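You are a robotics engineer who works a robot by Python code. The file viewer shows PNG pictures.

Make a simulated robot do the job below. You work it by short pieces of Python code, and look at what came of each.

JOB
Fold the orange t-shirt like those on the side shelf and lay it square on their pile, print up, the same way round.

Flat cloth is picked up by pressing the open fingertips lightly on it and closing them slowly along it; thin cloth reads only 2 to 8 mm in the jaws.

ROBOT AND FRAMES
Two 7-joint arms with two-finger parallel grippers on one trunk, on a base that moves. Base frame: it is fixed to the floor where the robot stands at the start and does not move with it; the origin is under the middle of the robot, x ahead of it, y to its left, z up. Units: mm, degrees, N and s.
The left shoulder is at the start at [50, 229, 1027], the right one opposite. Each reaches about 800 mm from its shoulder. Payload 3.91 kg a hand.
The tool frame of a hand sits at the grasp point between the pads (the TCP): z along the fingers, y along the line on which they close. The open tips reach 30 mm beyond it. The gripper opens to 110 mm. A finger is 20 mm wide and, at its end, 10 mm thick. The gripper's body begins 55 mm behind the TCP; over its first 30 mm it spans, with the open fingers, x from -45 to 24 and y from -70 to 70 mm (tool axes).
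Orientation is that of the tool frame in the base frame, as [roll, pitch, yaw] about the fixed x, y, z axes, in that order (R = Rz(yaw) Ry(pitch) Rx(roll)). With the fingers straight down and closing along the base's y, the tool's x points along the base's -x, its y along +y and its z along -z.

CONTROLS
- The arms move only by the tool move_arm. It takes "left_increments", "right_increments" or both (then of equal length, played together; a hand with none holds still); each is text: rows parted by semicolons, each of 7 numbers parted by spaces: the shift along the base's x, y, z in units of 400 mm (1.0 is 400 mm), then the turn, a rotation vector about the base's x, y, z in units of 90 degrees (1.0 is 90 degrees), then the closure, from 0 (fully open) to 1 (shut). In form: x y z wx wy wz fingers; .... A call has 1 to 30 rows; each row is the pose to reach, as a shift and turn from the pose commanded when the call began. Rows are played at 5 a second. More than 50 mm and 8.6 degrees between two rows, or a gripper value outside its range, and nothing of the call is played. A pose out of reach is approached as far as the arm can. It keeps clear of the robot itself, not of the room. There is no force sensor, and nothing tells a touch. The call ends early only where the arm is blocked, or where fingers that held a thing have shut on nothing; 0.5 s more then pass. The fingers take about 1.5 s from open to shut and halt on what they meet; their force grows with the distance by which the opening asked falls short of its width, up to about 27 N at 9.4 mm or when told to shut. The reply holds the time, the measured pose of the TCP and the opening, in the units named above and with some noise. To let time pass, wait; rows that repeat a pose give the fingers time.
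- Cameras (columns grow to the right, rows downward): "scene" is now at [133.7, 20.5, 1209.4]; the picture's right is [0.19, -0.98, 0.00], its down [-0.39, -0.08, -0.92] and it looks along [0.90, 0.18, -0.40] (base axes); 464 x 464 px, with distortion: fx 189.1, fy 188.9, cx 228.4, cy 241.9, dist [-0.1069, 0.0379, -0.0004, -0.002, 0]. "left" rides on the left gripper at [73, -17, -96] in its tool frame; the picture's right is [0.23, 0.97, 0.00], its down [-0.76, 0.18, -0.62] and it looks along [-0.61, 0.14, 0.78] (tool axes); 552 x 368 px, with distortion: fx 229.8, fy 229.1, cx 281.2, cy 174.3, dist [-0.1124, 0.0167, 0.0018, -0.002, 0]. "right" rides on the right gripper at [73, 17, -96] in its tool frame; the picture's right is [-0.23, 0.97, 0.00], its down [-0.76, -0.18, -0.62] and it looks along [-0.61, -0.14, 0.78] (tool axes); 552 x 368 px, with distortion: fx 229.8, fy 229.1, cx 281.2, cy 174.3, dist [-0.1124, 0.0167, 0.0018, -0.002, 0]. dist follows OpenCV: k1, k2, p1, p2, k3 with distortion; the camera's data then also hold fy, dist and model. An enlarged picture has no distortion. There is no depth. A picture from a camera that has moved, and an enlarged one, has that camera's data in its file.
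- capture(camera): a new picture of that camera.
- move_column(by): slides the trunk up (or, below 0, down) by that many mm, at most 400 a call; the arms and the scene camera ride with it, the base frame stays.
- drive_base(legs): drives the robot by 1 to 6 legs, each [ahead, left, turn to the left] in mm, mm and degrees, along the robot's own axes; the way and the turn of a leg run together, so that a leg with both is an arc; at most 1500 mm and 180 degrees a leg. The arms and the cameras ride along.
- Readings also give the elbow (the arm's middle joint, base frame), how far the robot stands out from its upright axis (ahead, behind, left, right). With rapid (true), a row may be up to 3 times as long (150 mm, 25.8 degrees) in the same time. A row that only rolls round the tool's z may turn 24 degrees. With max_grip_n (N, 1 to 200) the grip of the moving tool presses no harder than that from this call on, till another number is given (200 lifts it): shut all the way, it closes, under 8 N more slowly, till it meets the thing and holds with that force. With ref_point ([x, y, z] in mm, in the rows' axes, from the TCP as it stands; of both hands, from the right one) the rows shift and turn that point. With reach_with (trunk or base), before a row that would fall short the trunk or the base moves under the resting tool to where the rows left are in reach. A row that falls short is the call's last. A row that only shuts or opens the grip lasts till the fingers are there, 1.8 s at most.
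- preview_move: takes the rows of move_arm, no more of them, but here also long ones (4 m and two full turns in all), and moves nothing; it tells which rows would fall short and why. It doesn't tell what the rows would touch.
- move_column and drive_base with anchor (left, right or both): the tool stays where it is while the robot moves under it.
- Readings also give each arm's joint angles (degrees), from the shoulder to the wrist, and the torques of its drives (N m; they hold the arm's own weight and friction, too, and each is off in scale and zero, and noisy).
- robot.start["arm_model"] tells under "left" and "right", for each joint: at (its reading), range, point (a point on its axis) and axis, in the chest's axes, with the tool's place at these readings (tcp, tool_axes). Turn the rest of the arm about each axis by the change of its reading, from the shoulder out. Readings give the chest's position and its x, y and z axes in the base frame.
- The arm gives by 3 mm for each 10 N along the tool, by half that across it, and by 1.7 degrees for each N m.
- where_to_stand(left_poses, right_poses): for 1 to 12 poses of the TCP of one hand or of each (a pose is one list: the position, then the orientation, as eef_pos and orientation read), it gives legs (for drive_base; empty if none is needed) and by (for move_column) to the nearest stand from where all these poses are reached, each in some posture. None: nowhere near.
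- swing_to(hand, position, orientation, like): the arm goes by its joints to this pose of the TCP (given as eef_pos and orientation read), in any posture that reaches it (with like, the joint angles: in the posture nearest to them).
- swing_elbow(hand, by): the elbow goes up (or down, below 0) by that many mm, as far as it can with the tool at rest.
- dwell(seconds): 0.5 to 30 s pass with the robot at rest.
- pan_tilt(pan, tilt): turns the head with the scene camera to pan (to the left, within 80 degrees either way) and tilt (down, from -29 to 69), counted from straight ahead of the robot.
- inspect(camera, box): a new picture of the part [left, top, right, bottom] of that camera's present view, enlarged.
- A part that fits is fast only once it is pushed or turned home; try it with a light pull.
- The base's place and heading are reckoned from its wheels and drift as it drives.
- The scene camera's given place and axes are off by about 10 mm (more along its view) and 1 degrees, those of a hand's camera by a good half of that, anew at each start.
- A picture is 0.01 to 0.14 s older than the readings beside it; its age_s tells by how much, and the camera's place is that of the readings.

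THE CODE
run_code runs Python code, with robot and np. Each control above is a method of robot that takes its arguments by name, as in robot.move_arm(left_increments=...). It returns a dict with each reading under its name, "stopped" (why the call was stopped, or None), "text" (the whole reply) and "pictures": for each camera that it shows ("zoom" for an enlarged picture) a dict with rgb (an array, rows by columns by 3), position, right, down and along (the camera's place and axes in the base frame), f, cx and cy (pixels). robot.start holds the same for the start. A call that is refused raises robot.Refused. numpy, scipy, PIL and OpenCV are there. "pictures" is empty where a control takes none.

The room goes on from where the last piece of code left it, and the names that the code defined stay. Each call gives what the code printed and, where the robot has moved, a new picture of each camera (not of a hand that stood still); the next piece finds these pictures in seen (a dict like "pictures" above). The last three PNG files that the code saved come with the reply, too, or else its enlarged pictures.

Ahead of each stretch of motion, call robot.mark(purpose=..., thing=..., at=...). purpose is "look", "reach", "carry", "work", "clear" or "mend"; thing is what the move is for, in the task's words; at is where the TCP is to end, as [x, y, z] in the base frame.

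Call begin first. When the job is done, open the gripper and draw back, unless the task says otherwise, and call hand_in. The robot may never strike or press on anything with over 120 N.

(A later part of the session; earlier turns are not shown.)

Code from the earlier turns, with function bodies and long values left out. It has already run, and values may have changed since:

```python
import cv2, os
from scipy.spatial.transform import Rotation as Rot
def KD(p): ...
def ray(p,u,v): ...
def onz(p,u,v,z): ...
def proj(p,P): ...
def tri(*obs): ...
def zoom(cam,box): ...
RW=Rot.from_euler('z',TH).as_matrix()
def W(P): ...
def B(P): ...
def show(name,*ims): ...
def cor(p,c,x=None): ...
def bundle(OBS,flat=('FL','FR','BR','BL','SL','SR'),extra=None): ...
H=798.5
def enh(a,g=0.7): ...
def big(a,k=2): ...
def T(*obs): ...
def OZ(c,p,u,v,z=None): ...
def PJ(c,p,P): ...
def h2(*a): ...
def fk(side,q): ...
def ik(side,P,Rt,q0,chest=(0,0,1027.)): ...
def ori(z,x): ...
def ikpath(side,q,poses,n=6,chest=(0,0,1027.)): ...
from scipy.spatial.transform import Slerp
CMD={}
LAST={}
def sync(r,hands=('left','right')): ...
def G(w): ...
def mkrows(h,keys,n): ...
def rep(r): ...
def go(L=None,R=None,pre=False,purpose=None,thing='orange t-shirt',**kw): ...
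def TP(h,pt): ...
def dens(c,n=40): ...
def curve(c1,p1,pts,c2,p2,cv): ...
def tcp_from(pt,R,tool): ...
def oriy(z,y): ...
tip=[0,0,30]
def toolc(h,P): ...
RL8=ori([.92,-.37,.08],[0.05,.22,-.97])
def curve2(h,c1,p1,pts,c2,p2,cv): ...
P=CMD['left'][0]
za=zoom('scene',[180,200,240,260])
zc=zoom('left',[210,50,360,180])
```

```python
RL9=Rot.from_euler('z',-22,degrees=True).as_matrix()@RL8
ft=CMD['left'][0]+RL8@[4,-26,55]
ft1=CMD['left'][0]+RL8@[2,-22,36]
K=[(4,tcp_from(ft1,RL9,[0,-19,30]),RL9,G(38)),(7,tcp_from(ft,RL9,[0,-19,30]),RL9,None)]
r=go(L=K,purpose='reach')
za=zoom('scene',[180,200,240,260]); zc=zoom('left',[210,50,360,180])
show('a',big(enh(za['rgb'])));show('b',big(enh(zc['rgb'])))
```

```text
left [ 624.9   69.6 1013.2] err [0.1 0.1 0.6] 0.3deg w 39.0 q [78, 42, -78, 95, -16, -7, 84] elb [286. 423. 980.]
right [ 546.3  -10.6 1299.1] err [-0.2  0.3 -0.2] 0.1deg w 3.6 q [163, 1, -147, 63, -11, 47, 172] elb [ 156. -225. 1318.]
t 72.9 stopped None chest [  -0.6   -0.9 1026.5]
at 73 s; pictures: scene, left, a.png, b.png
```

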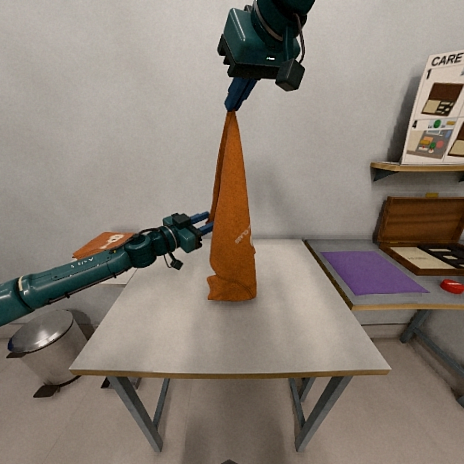

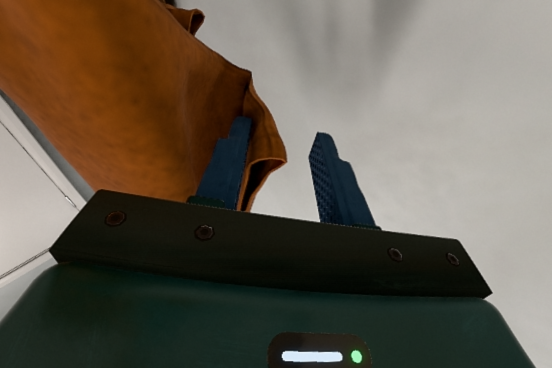

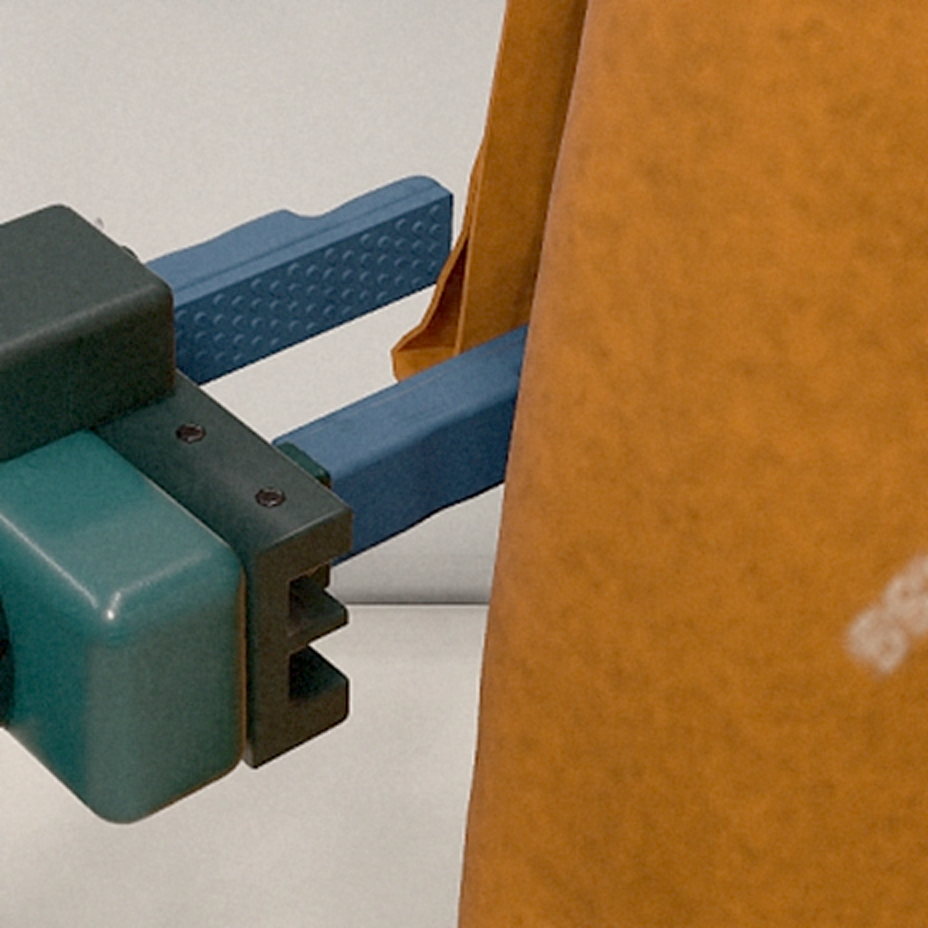

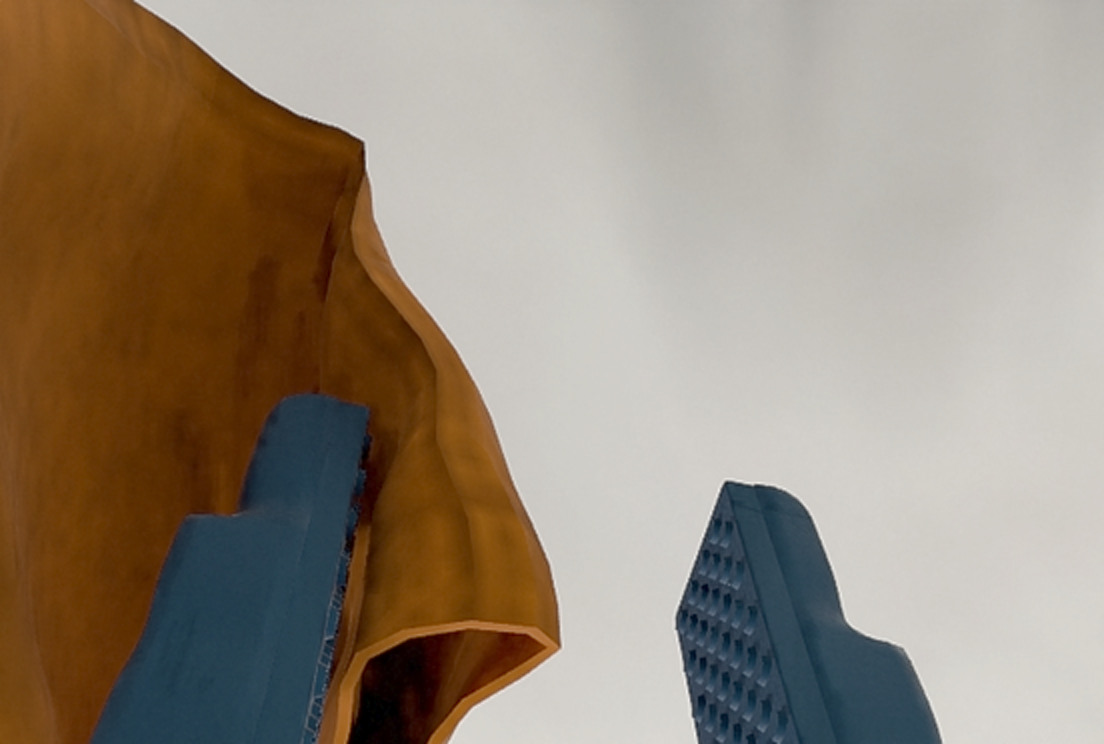

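```python
r=go(L=[(1,None,None,1.)],purpose='reach')
print(np.linalg.norm(TP('left',[0,0,8])-TP('right',[0,0,25])))
RLs=ori([.68,-.25,-.69],[0,.94,-.34]); RRs=ori([.66,.38,-.65],[0,-.87,-.5])
def mid(A,Bm,t=.5): return Slerp([0,1],Rot.from_matrix([A,Bm]))(t).as_matrix()
KL=[(8,tcp_from([620,130,1110],mid(RL9,RLs),tip),mid(RL9,RLs),None),(16,tcp_from([620,128,1235],RLs,tip),RLs,None)]
KR=[(8,tcp_from([590,-60,1275],mid(CMD['right'][1],RRs),tip),mid(CMD['right'][1],RRs),None),(16,tcp_from([620,-128,1240],RRs,tip),RRs,None)]
go(L=KL,R=KR,pre=True)
```

```text
left [ 625.1   69.7 1013. ] err [0.3 0.2 0.4] 0.3deg w 2.8 q [78, 42, -79, 95, -16, -7, 84] elb [286. 423. 980.]
right [ 546.4  -10.8 1299.2] err [-0.1  0.1 -0.1] 0.1deg w 3.6 q [163, 1, -147, 63, -11, 47, 172] elb [ 156. -225. 1318.]
t 74.0 stopped None chest [  -0.6   -1.  1026.5]
286.9157720858909
left max step (21, np.float64(5.0))
right max step (13, np.float64(3.2))
every row is in reach
at 74 s; pictures: scene, left
```

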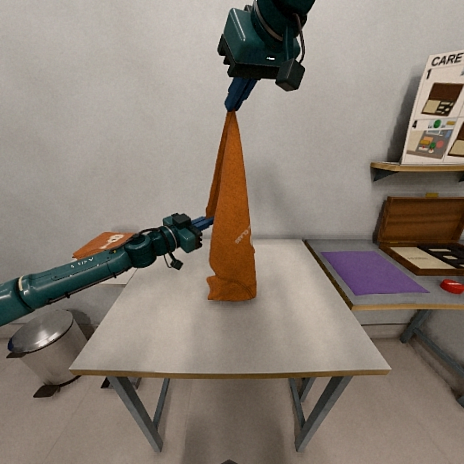

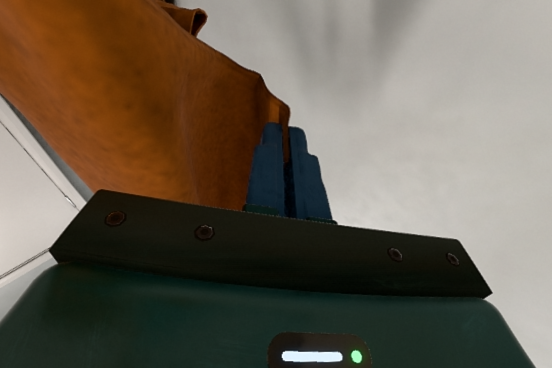

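```python
KL=[(7,tcp_from([625,132,1110],mid(RL9,RLs),tip),mid(RL9,RLs),None),(14,tcp_from([630,135,1240],RLs,tip),RLs,None)]
KR=[(7,tcp_from([595,-60,1275],mid(CMD['right'][1],RRs),tip),mid(CMD['right'][1],RRs),None),(14,tcp_from([630,-135,1250],RRs,tip),RRs,None)]
r=go(L=KL,R=KR,purpose='work')
r=robot.dwell(seconds=1)
za=zoom('scene',[130,105,330,305]); show('a',big(enh(za['rgb'])))
```

```text
left [ 609.6  141.7 1261. ] err [ 0.  -0.8  0.3] 0.2deg w 2.8 q [147, 15, -133, 52, -39, 64, 123] elb [ 225.  295. 1275.]
right [ 609.9 -145.4 1269.4] err [-0.3  1.  -0.1] 0.4deg w 3.6 q [144, 20, -125, 51, -40, 64, 126] elb [ 234. -320. 1261.]
t 77.7 stopped None chest [  -0.6   -1.  1026.9]
at 79 s; pictures: scene, right, left, a.png
```

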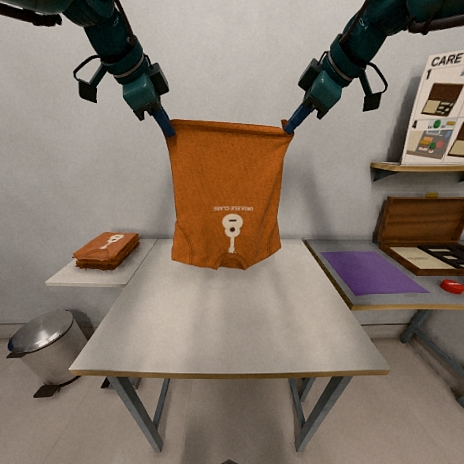

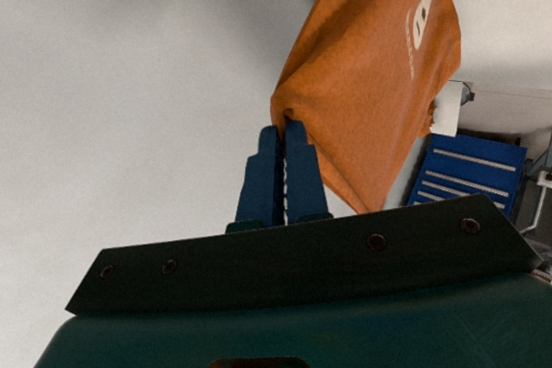

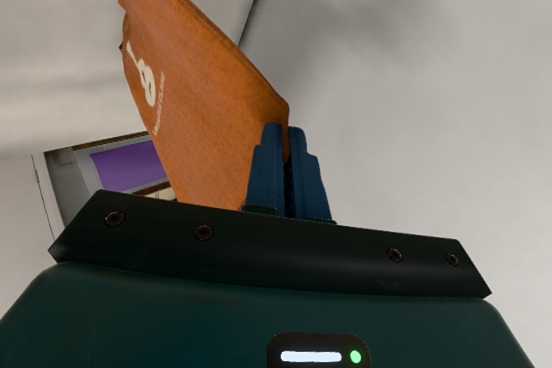

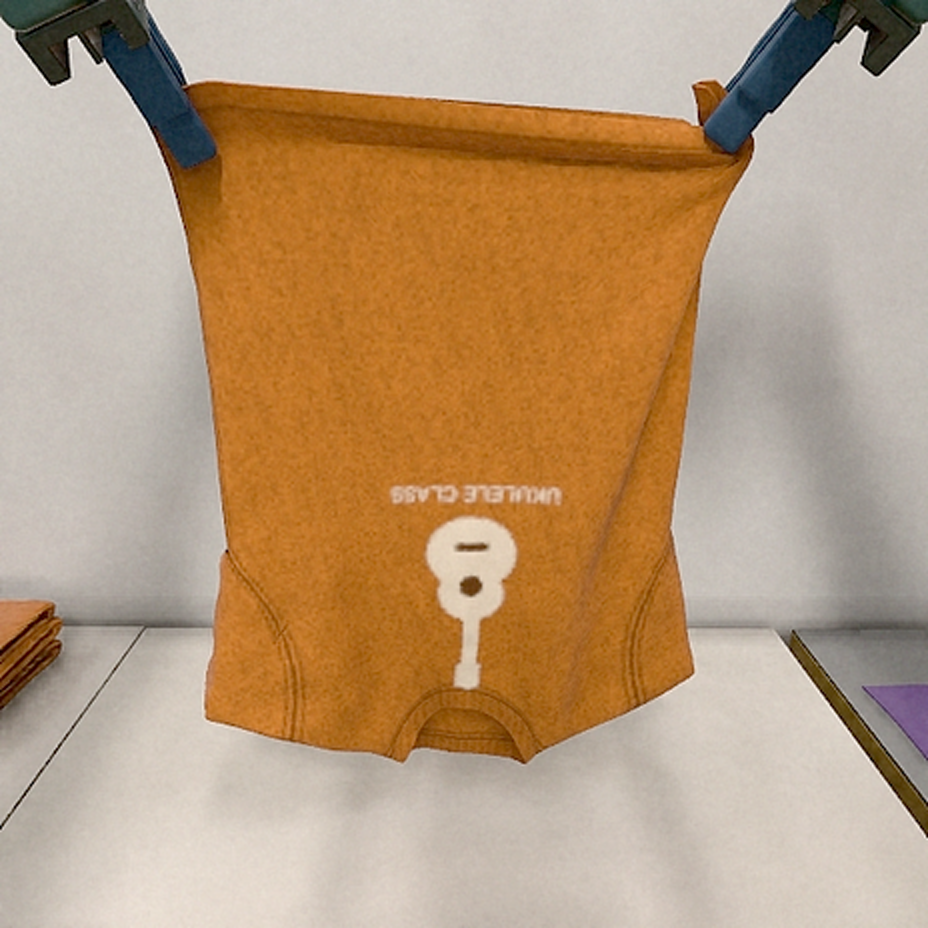

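```python
def OX(c,p,u,v,x):
    o,d=ray(cor(p,c),u,v);o=W(o);d=d@RW;return o+d*(x-o[0])/d[0]
for n,q in dict(neckL=(403,762),neckR=(527,763),hemL=(195,84),hemR=(700,122),text=(475,494),pitL=(227,550),pitR=(672,545),shL=(292,740),shR=(640,706)).items(): print(n,OX('scene',za,*h2(*q),632))
robot.mark(purpose='work',thing='orange t-shirt',at=[float(v) for v in B(CMD['right'][0])])
r=robot.move_column(by=100,anchor='both'); sync(r); rep(r)
RLa=ori([.8,-.22,-.55],[0,.94,-.34]); RRa=ori([.78,.33,-.53],[0,-.87,-.5])
RLe=ori([.36,-.38,-.85],[.1,.92,-.36]); RRe=ori([.32,.48,-.82],[.1,-.87,-.48])
def lay(sg,Ra,Re,dx,dz,y):
    return [(5,tcp_from([722,sg*y,1222+dz],Ra,tip),Ra,None),(8,tcp_from([700,sg*y,1180+dz],Ra,tip),Ra,None),
            (19,tcp_from([490+dx*.7,sg*y,965+dz*.5],mid(Ra,Re,.55),tip),mid(Ra,Re,.55),None),(26,tcp_from([365+dx,sg*y,850],mid(Ra,Re,.9),tip),mid(Ra,Re,.9),None),(30,tcp_from([322+dx,sg*y,820],Re,tip),Re,None)]
KL=lay(1,RLa,RLe,10,0,133);KR=lay(-1,RRa,RRe,-6,12,133)
go(L=KL,R=KR,pre=True)
```

```text
neckL [632.   41.4 840.4]
neckR [632.  -52.6 839.8]
hemL [ 632.   136.2 1268. ]
hemR [ 632.  -124.3 1251.9]
text [ 632.   -10.1 1051.1]
pitL [ 632.   152.8 1012.4]
pitR [ 632.  -139.8 1016.8]
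shL [632.  123.8 860.3]
shR [ 632.  -132.6  891.4]
left [ 609.9  142.4 1259.8] err [0. 0. 0.] 0.0deg w 2.8 q [149, 21, -139, 75, -44, 45, 131] elb [ 214.  328. 1370.]
right [ 610.1 -145.7 1269.1] err [0. 0. 0.] 0.0deg w 3.6 q [144, 28, -131, 75, -46, 46, 134] elb [ 224. -363. 1347.]
t 81.9 stopped None chest [  -0.7   -1.2 1126.9]
left max step (29, np.float64(2.9))
right max step (30, np.float64(2.7))
every row is in reach
at 82 s; pictures: scene
```

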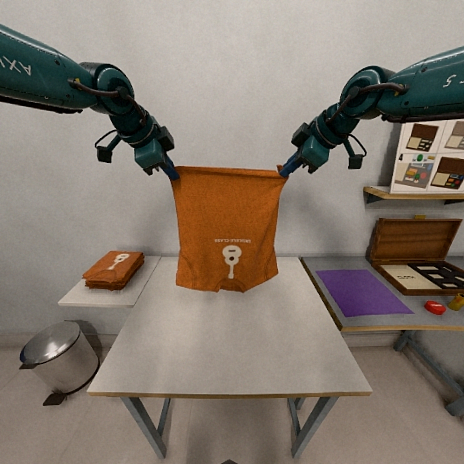

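```python
def lay(sg,Ra,Re,dx,dz,y):
    return [(6,tcp_from([765,sg*y,1225+dz],Ra,tip),Ra,None),(9,tcp_from([738,sg*y,1180+dz],Ra,tip),Ra,None),
            (19,tcp_from([515+dx*.7,sg*y,968+dz*.5],mid(Ra,Re,.55),tip),mid(Ra,Re,.55),None),(26,tcp_from([378+dx,sg*y,848],mid(Ra,Re,.9),tip),mid(Ra,Re,.9),None),(30,tcp_from([325+dx,sg*y,820],Re,tip),Re,None)]
KL=lay(1,RLa,RLe,8,0,133);KR=lay(-1,RRa,RRe,-4,10,133)
r=go(L=KL,R=KR,pre=True)
if 'every row' in r['text']:
    r=go(L=KL,R=KR,purpose='work')
    r=robot.pan_tilt(pan=0,tilt=50)
    za=zoom('scene',[110,140,350,380]); show('a',big(enh(za['rgb'])))
```

```text
left max step (33, np.float64(2.5))
right max step (34, np.float64(2.4))
every row is in reach
left [321.9 144.6 846.3] err [-0.3  0.2  0.8] 0.1deg w 2.8 q [59, 66, -89, 142, -138, 57, 172] elb [ 173.  503. 1052.]
right [ 311.8 -147.3  845.5] err [0.4 0.1 1. ] 0.5deg w 3.6 q [67, 70, -100, 142, -136, 46, 174] elb [ 162. -515. 1076.]
t 88.9 stopped None chest [  -0.8   -1.1 1126.9]
at 90 s; pictures: scene, right, left, a.png
```

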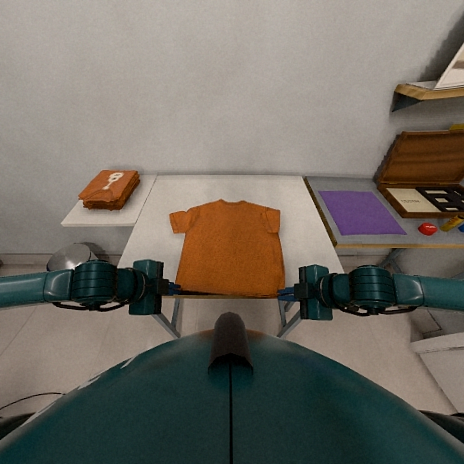

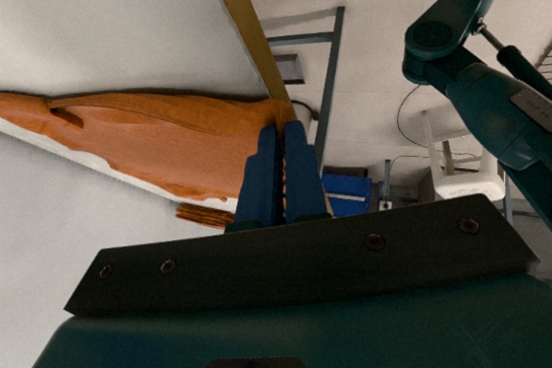

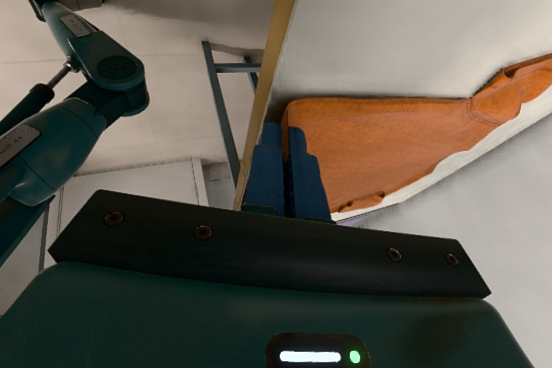

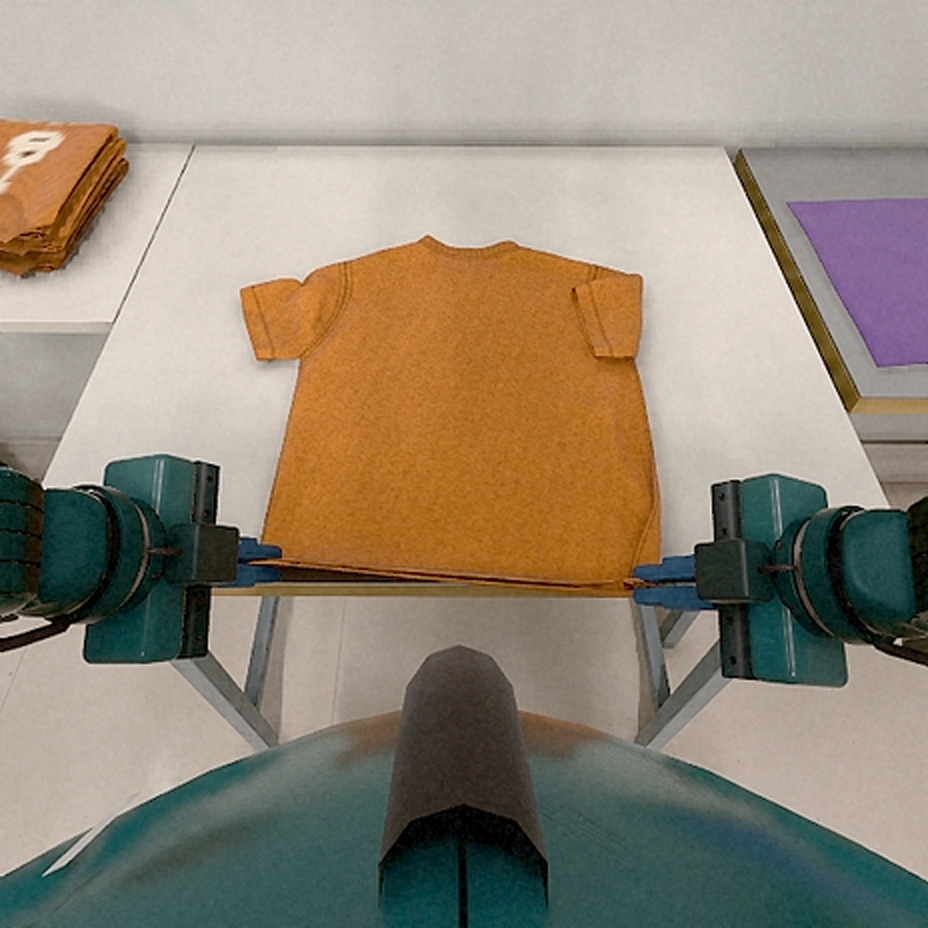

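```python
def ortho(c,p,x0,x1,y0,y1,z,s=2.,grid=50):
    xs=np.arange(x1,x0,-1/s); ys=np.arange(y1,y0,-1/s)
    XX,YY=np.meshgrid(xs,ys,indexing='ij'); P=np.stack([XX,YY,np.full_like(XX,z)],-1).reshape(-1,3)
    q=cor(p,c); Q=(B(P)-q['position'])@np.array([q['right'],q['down'],q['along']]).T
    K,d=KD(q); x=Q[:,0]/Q[:,2];y=Q[:,1]/Q[:,2];r2=x*x+y*y;f=1+d[0]*r2+d[1]*r2*r2
    u=K[0,0]*(x*f+2*d[2]*x*y+d[3]*(r2+2*x*x))+K[0,2]; v=K[1,1]*(y*f+d[2]*(r2+2*y*y)+2*d[3]*x*y)+K[1,2]
    im=cv2.remap(enh(p['rgb']),u.reshape(XX.shape).astype('f'),v.reshape(XX.shape).astype('f'),cv2.INTER_CUBIC)
    ov=im.copy()
    for x in range(int(np.ceil(x0/grid))*grid,int(x1)+1,grid):
        v=int((x1-x)*s);cv2.line(ov,(0,v),(im.shape[1],v),(0,0,255),1);cv2.putText(im,str(x),(2,v-2),0,.45,(0,0,160),1);cv2.putText(ov,str(x),(2,v-2),0,.45,(0,0,160),1)
    for y in range(int(np.ceil(y0/grid))*grid,int(y1)+1,grid):
        u=int((y1-y)*s);cv2.line(ov,(u,0),(u,im.shape[0]),(0,0,255),1);cv2.putText(im,str(y),(u+2,12),0,.45,(0,0,160),1);cv2.putText(ov,str(y),(u+2,12),0,.45,(0,0,160),1)
    return cv2.addWeighted(im,.7,ov,.3,0)
zs6=zoom('scene',[160,180,300,320]); zp6=zoom('scene',[70,150,150,230])
show('a',ortho('scene',zs6,280,760,-250,250,H+3)); show('b',big(enh(zp6['rgb']))); show('c',ortho('scene',zp6,620,920,370,650,858,3,25))
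zA2=[zoom('scene',[285,160,325,200]),zoom('scene',[138,160,178,200]),zoom('scene',[45,205,85,245])]
```

```text
at 90 s; pictures: a.png, b.png, c.png
```

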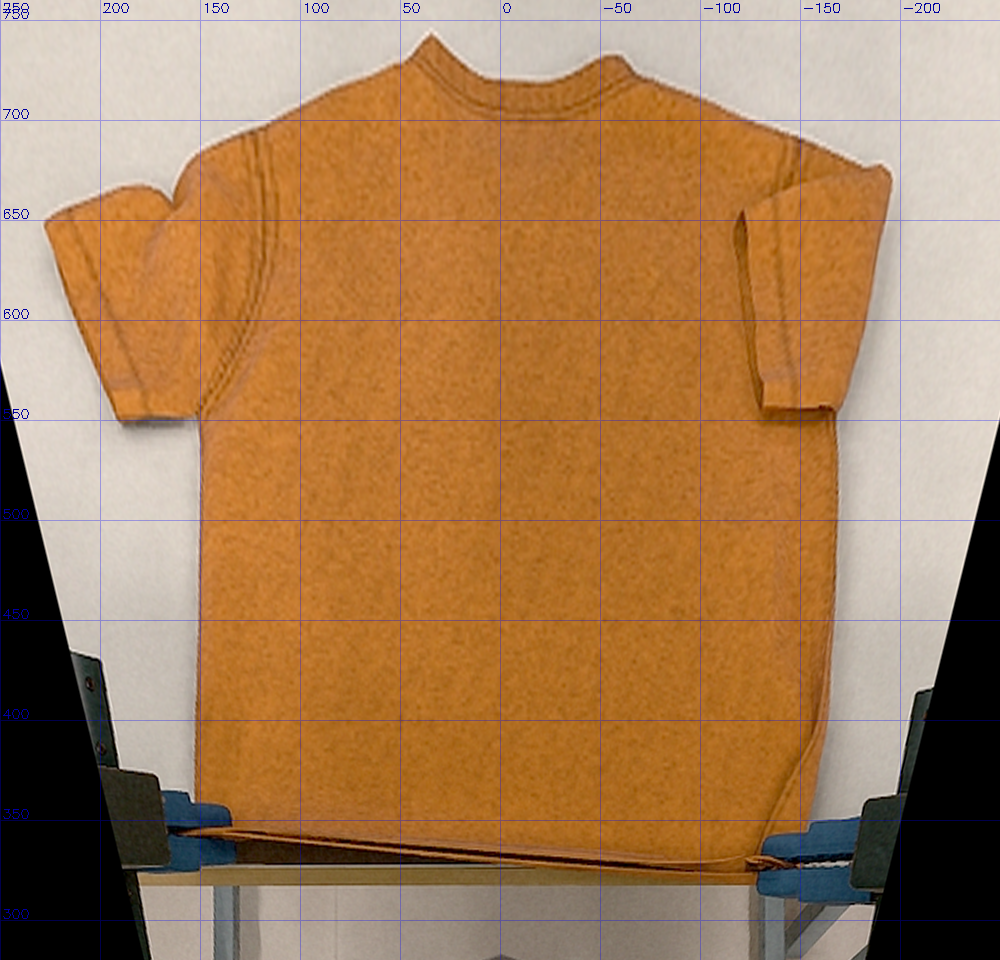

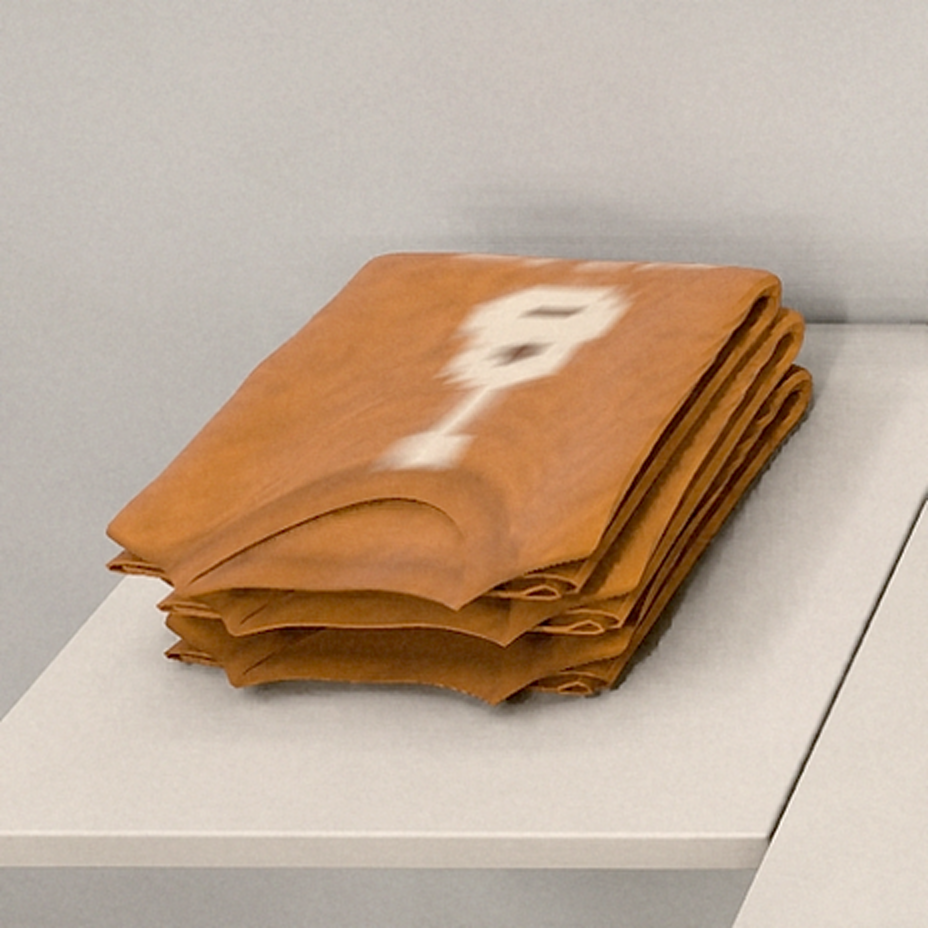

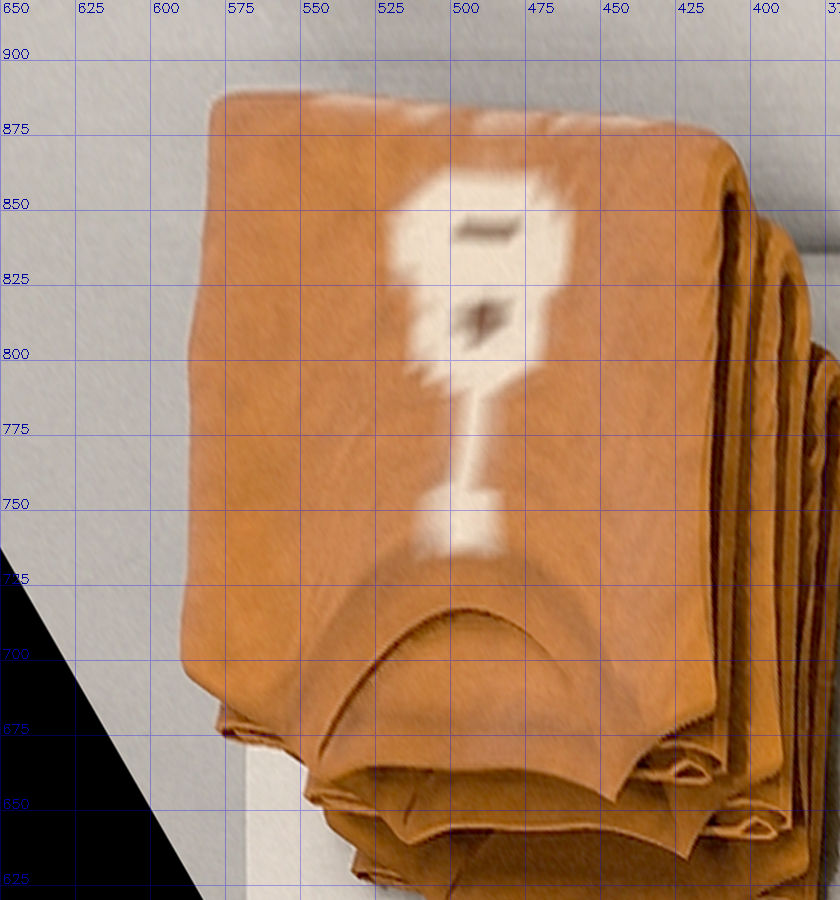

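```python
zr6=zoom('right',[10,70,130,150]); zl6=zoom('left',[440,40,552,140]); za=zoom('scene',[250,195,290,235]); za2=zoom('scene',[163,197,203,237])
show('a',big(enh(za2['rgb'])),big(enh(za['rgb'])));show('b',big(enh(zr6['rgb'])));show('c',big(enh(zl6['rgb'])))
```

```text
at 90 s; pictures: a.png, b.png, c.png
```

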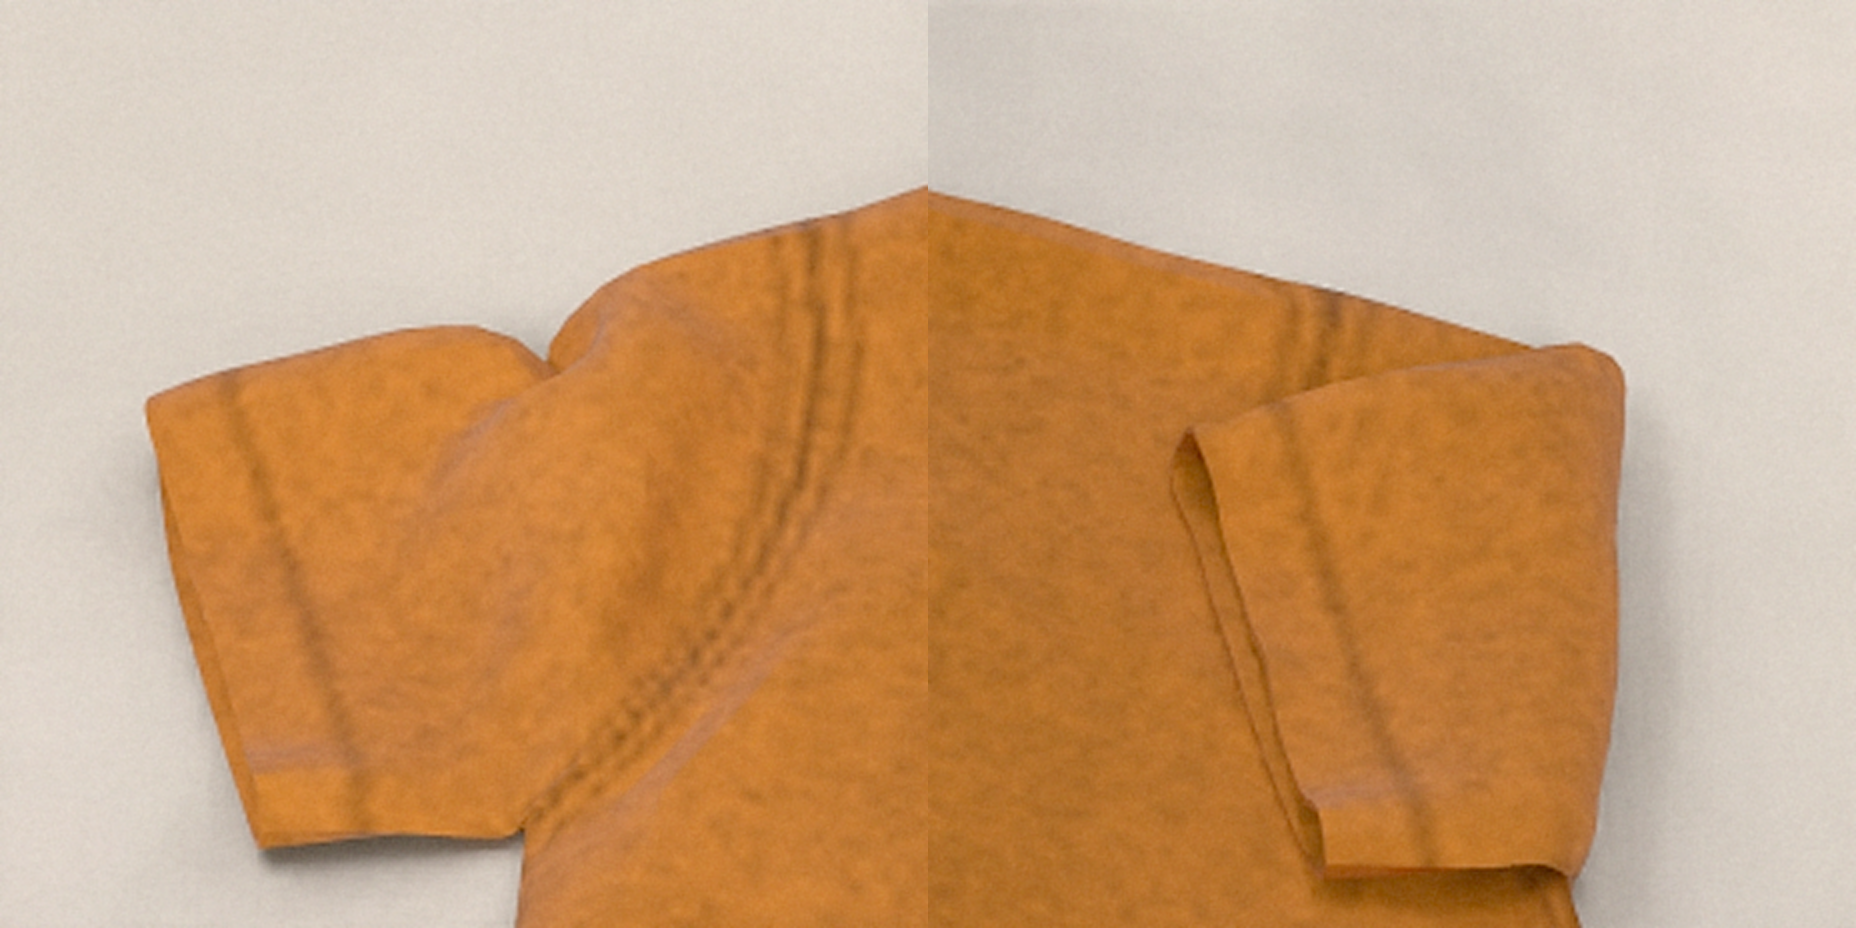

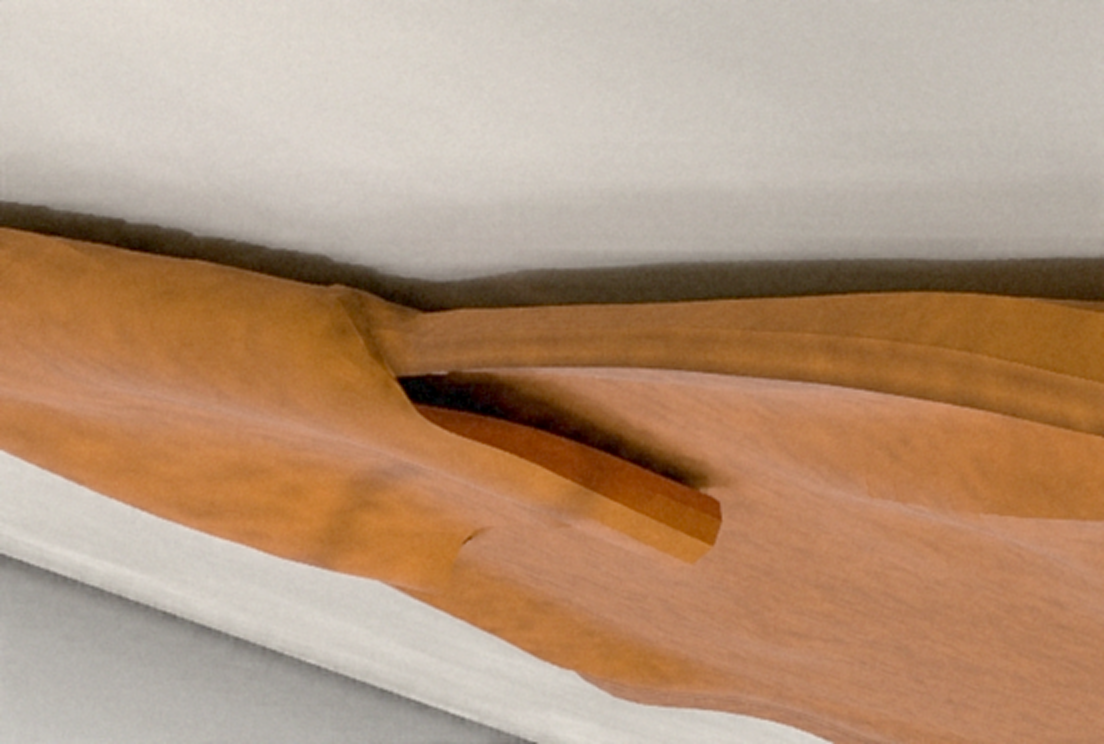

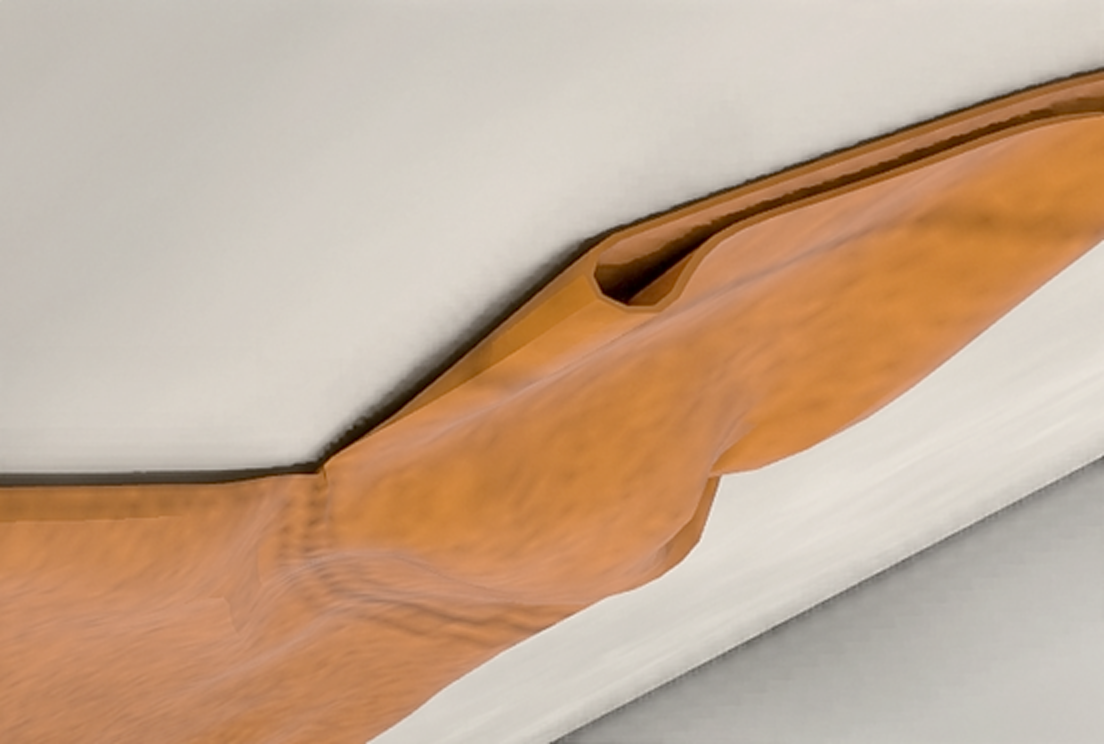

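```python
print('L sleeve low corner',T(('scene',za2,*h2(262,848)),('left',zl6,*h2(594,268))))
print('L pit',T(('scene',za2,*h2(522,833)),('left',zl6,*h2(324,466))))
print('L notch',T(('scene',za2,*h2(550,368)),('left',zl6,*h2(715,475))))
print('R sleeve corner top',T(('scene',za,*h2(1324-928,865)),('right',zr6,*h2(714,545))))
print('R sleeve corner low',T(('scene',za,*h2(1320-928,879)),('right',zr6,*h2(720,503))))
print('R pit',T(('scene',za,*h2(1572-928,878)),('right',zr6,*h2(398,378))))
print('R sleeve top corner',T(('scene',za,*h2(1190-928,430)),('right',zr6,*h2(466,540))))
print('L top corner',OZ('scene',za2,*h2(147,402),H+8))
for n,(c,p) in dict(l=('left',seen['left']),r=('right',seen['right'])).items(): print(W(cor(p,c)['position']))
CH=(0,0,1127.)
qL=LAST['left_joint angles'];qR=LAST['right_joint angles']
def tilt(az,t,yaz):
    z=np.array([np.cos(np.radians(az))*np.sin(np.radians(t)),np.sin(np.radians(az))*np.sin(np.radians(t)),-np.cos(np.radians(t))])
    return oriy(z,[np.cos(np.radians(yaz)),np.sin(np.radians(yaz)),0])
for t in(35,45):
  for ya in(120,-60):
    R_=tilt(30,t,ya); print(t,ya); ikpath('right',qR,[([450,-50,950],R_),(tcp_from([610,212,800],R_,tip),R_)],n=12,chest=CH)
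```

```text
L sleeve low corner (array([546.7, 189. , 804.3]), [0.3, 0.3])
L pit (array([552.3, 151.4, 801.9]), [0.4, 0.4])
L notch (array([643.4, 158.7, 813.9]), [0.7, 0.7])
R sleeve corner top (array([ 545. , -129. ,  816.1]), [2.0, 2.0])
R sleeve corner low (array([ 547.9, -129.7,  809.7]), [1.9, 1.9])
R pit (array([ 542.5, -165.1,  815.5]), [1.5, 1.5])
R sleeve top corner (array([ 642.1, -118.4,  812.2]), [0.6, 0.6])
L top corner [642.4 225.1 806.5]
[281.3 249.1 898.5]
[ 274.7 -250.1  883.2]
35 120
right [450 -50 950] [  26.   -7.  -21.  123. -162.  113.  170.] 60.2 elbow [ 200. -185.  858.]
right [595.1 203.4 824.6] [  58.  -21.  -37.   29. -162.   56.  170.] 116.8 elbow [ 300. -107.  989.]
35 -60
right [450 -50 950] [  81.   37.  -85.  122. -125.   73.   58.] 0.0 elbow [ 306. -401. 1090.]
right [595.1 203.4 824.6] [  72.  -21.  -90.   27. -122.   48.   32.] 56.9 elbow [ 318.  -99. 1040.]
45 120
right [450 -50 950] [  19.   -5.  -20.  128. -162.  102.  170.] 55.1 elbow [ 168. -193.  842.]
right [591.6 201.4 821.2] [  46.  -21.  -35.   44. -162.   48.  170.] 68.0 elbow [ 266. -107.  940.]
45 -60
right [450 -50 950] [  75.   40.  -83.  127. -139.   70.   61.] 0.1 elbow [ 291. -414. 1064.]
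right [591.6 201.4 821.2] [  73.  -19. -102.   41. -133.   40.   54.] 0.0 elbow [ 324. -112. 1040.]
at 90 s; pictures: none, as the robot has not moved
```

```python
robot.mark(purpose='reach',thing='orange t-shirt',at=[float(v) for v in B(CMD['right'][0])])
r=robot.drive_base(legs=[[0,110,0]],anchor='both'); rep(r); sync(r); print(r['robot x, y, heading'],r['stands out'])
zs6=zoom('scene',[190,180,340,330]); show('a',ortho('scene',zs6,280,760,-250,250,H+3))
```

```text
left [322.2 146.2 846.2] err [0.1 1.8 0.7] 0.3deg w 2.8 q [40, 36, -70, 136, -148, 83, 173] elb [221. 506. 929.]
right [ 311.7 -144.9  845.6] err [0.3 2.4 1.1] 0.5deg w 3.6 q [70, 92, -102, 136, -106, 34, 133] elb [  54. -428. 1121.]
t 93.0 stopped None chest [  -0.9  111.  1127.3]
[259.4, 82.4, 7.6] [360.0, 300.0, 460.0, 600.0]
at 93 s; pictures: scene, a.png
```

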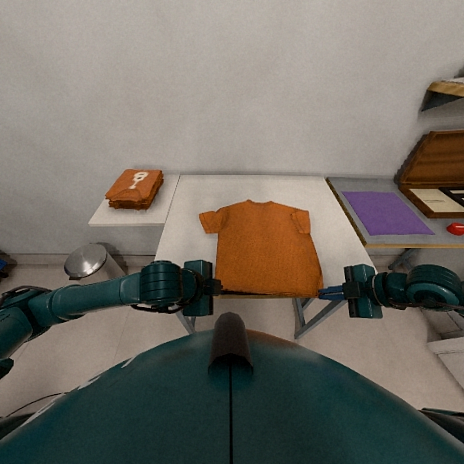

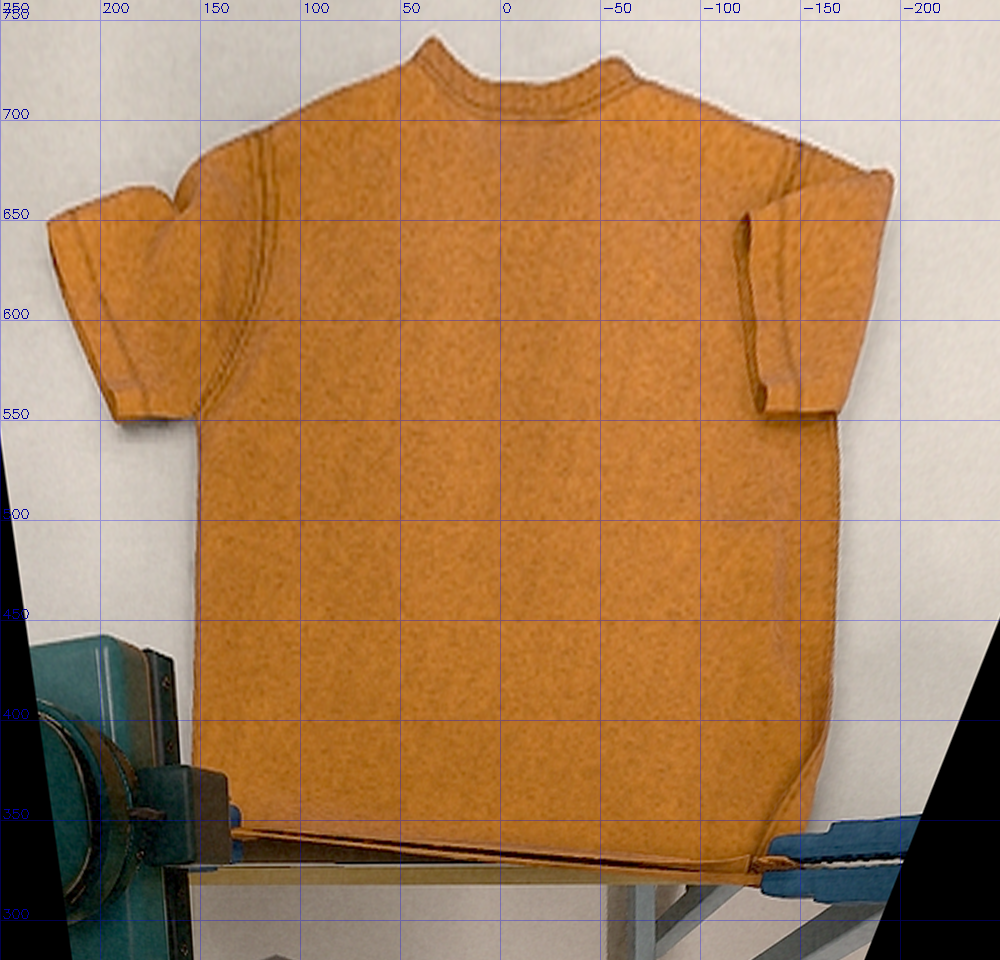

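```python
Rs1=tilt(20,30,-70); print(Rs1.round(2).tolist())
P0=CMD['right'][0]; R0=CMD['right'][1]; z0=R0[:,2]
SL=np.array([625,210,0.])
KR=[(2,None,None,G(26)),(5,P0-z0*40+[0,-8,0],mid(R0,Rs1,.06),G(30)),(15,[500,-20,950],mid(R0,Rs1,.65),G(36)),(24,tcp_from(SL+[-6,-2,H+32],Rs1,tip),Rs1,None)]
r=go(R=KR,pre=True)
```

```text
[[0.81, 0.34, 0.47], [0.3, -0.94, 0.17], [0.5, 0.0, -0.87]]
right max step (37, np.float64(8.1))
every row is in reach
at 93 s; pictures: scene
```

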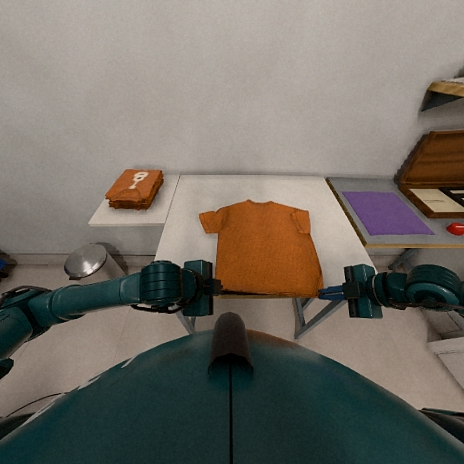

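```python
r=go(R=KR,purpose='reach')
zs6=zoom('scene',[180,175,340,335]); show('a',ortho('scene',zs6,280,760,-250,260,H+3))
zb=zoom('right',[170,20,390,190]); show('b',big(enh(zb['rgb'])))
za=zoom('scene',[185,190,235,240]); show('c',big(enh(za['rgb'])))
```

```text
left [322.4 146.3 846.3] err [0.1 0.1 0.1] 0.1deg w 2.8 q [40, 36, -70, 136, -148, 83, 173] elb [220. 506. 928.]
right [604.3 203.7 856. ] err [-0.7  0.8 -0.5] 0.1deg w 34.8 q [81, -4, -98, 56, -116, 58, 50] elb [ 354.  -76. 1078.]
t 98.9 stopped None chest [  -1.1  111.3 1126.3]
at 99 s; pictures: scene, right, a.png, b.png, c.png
```

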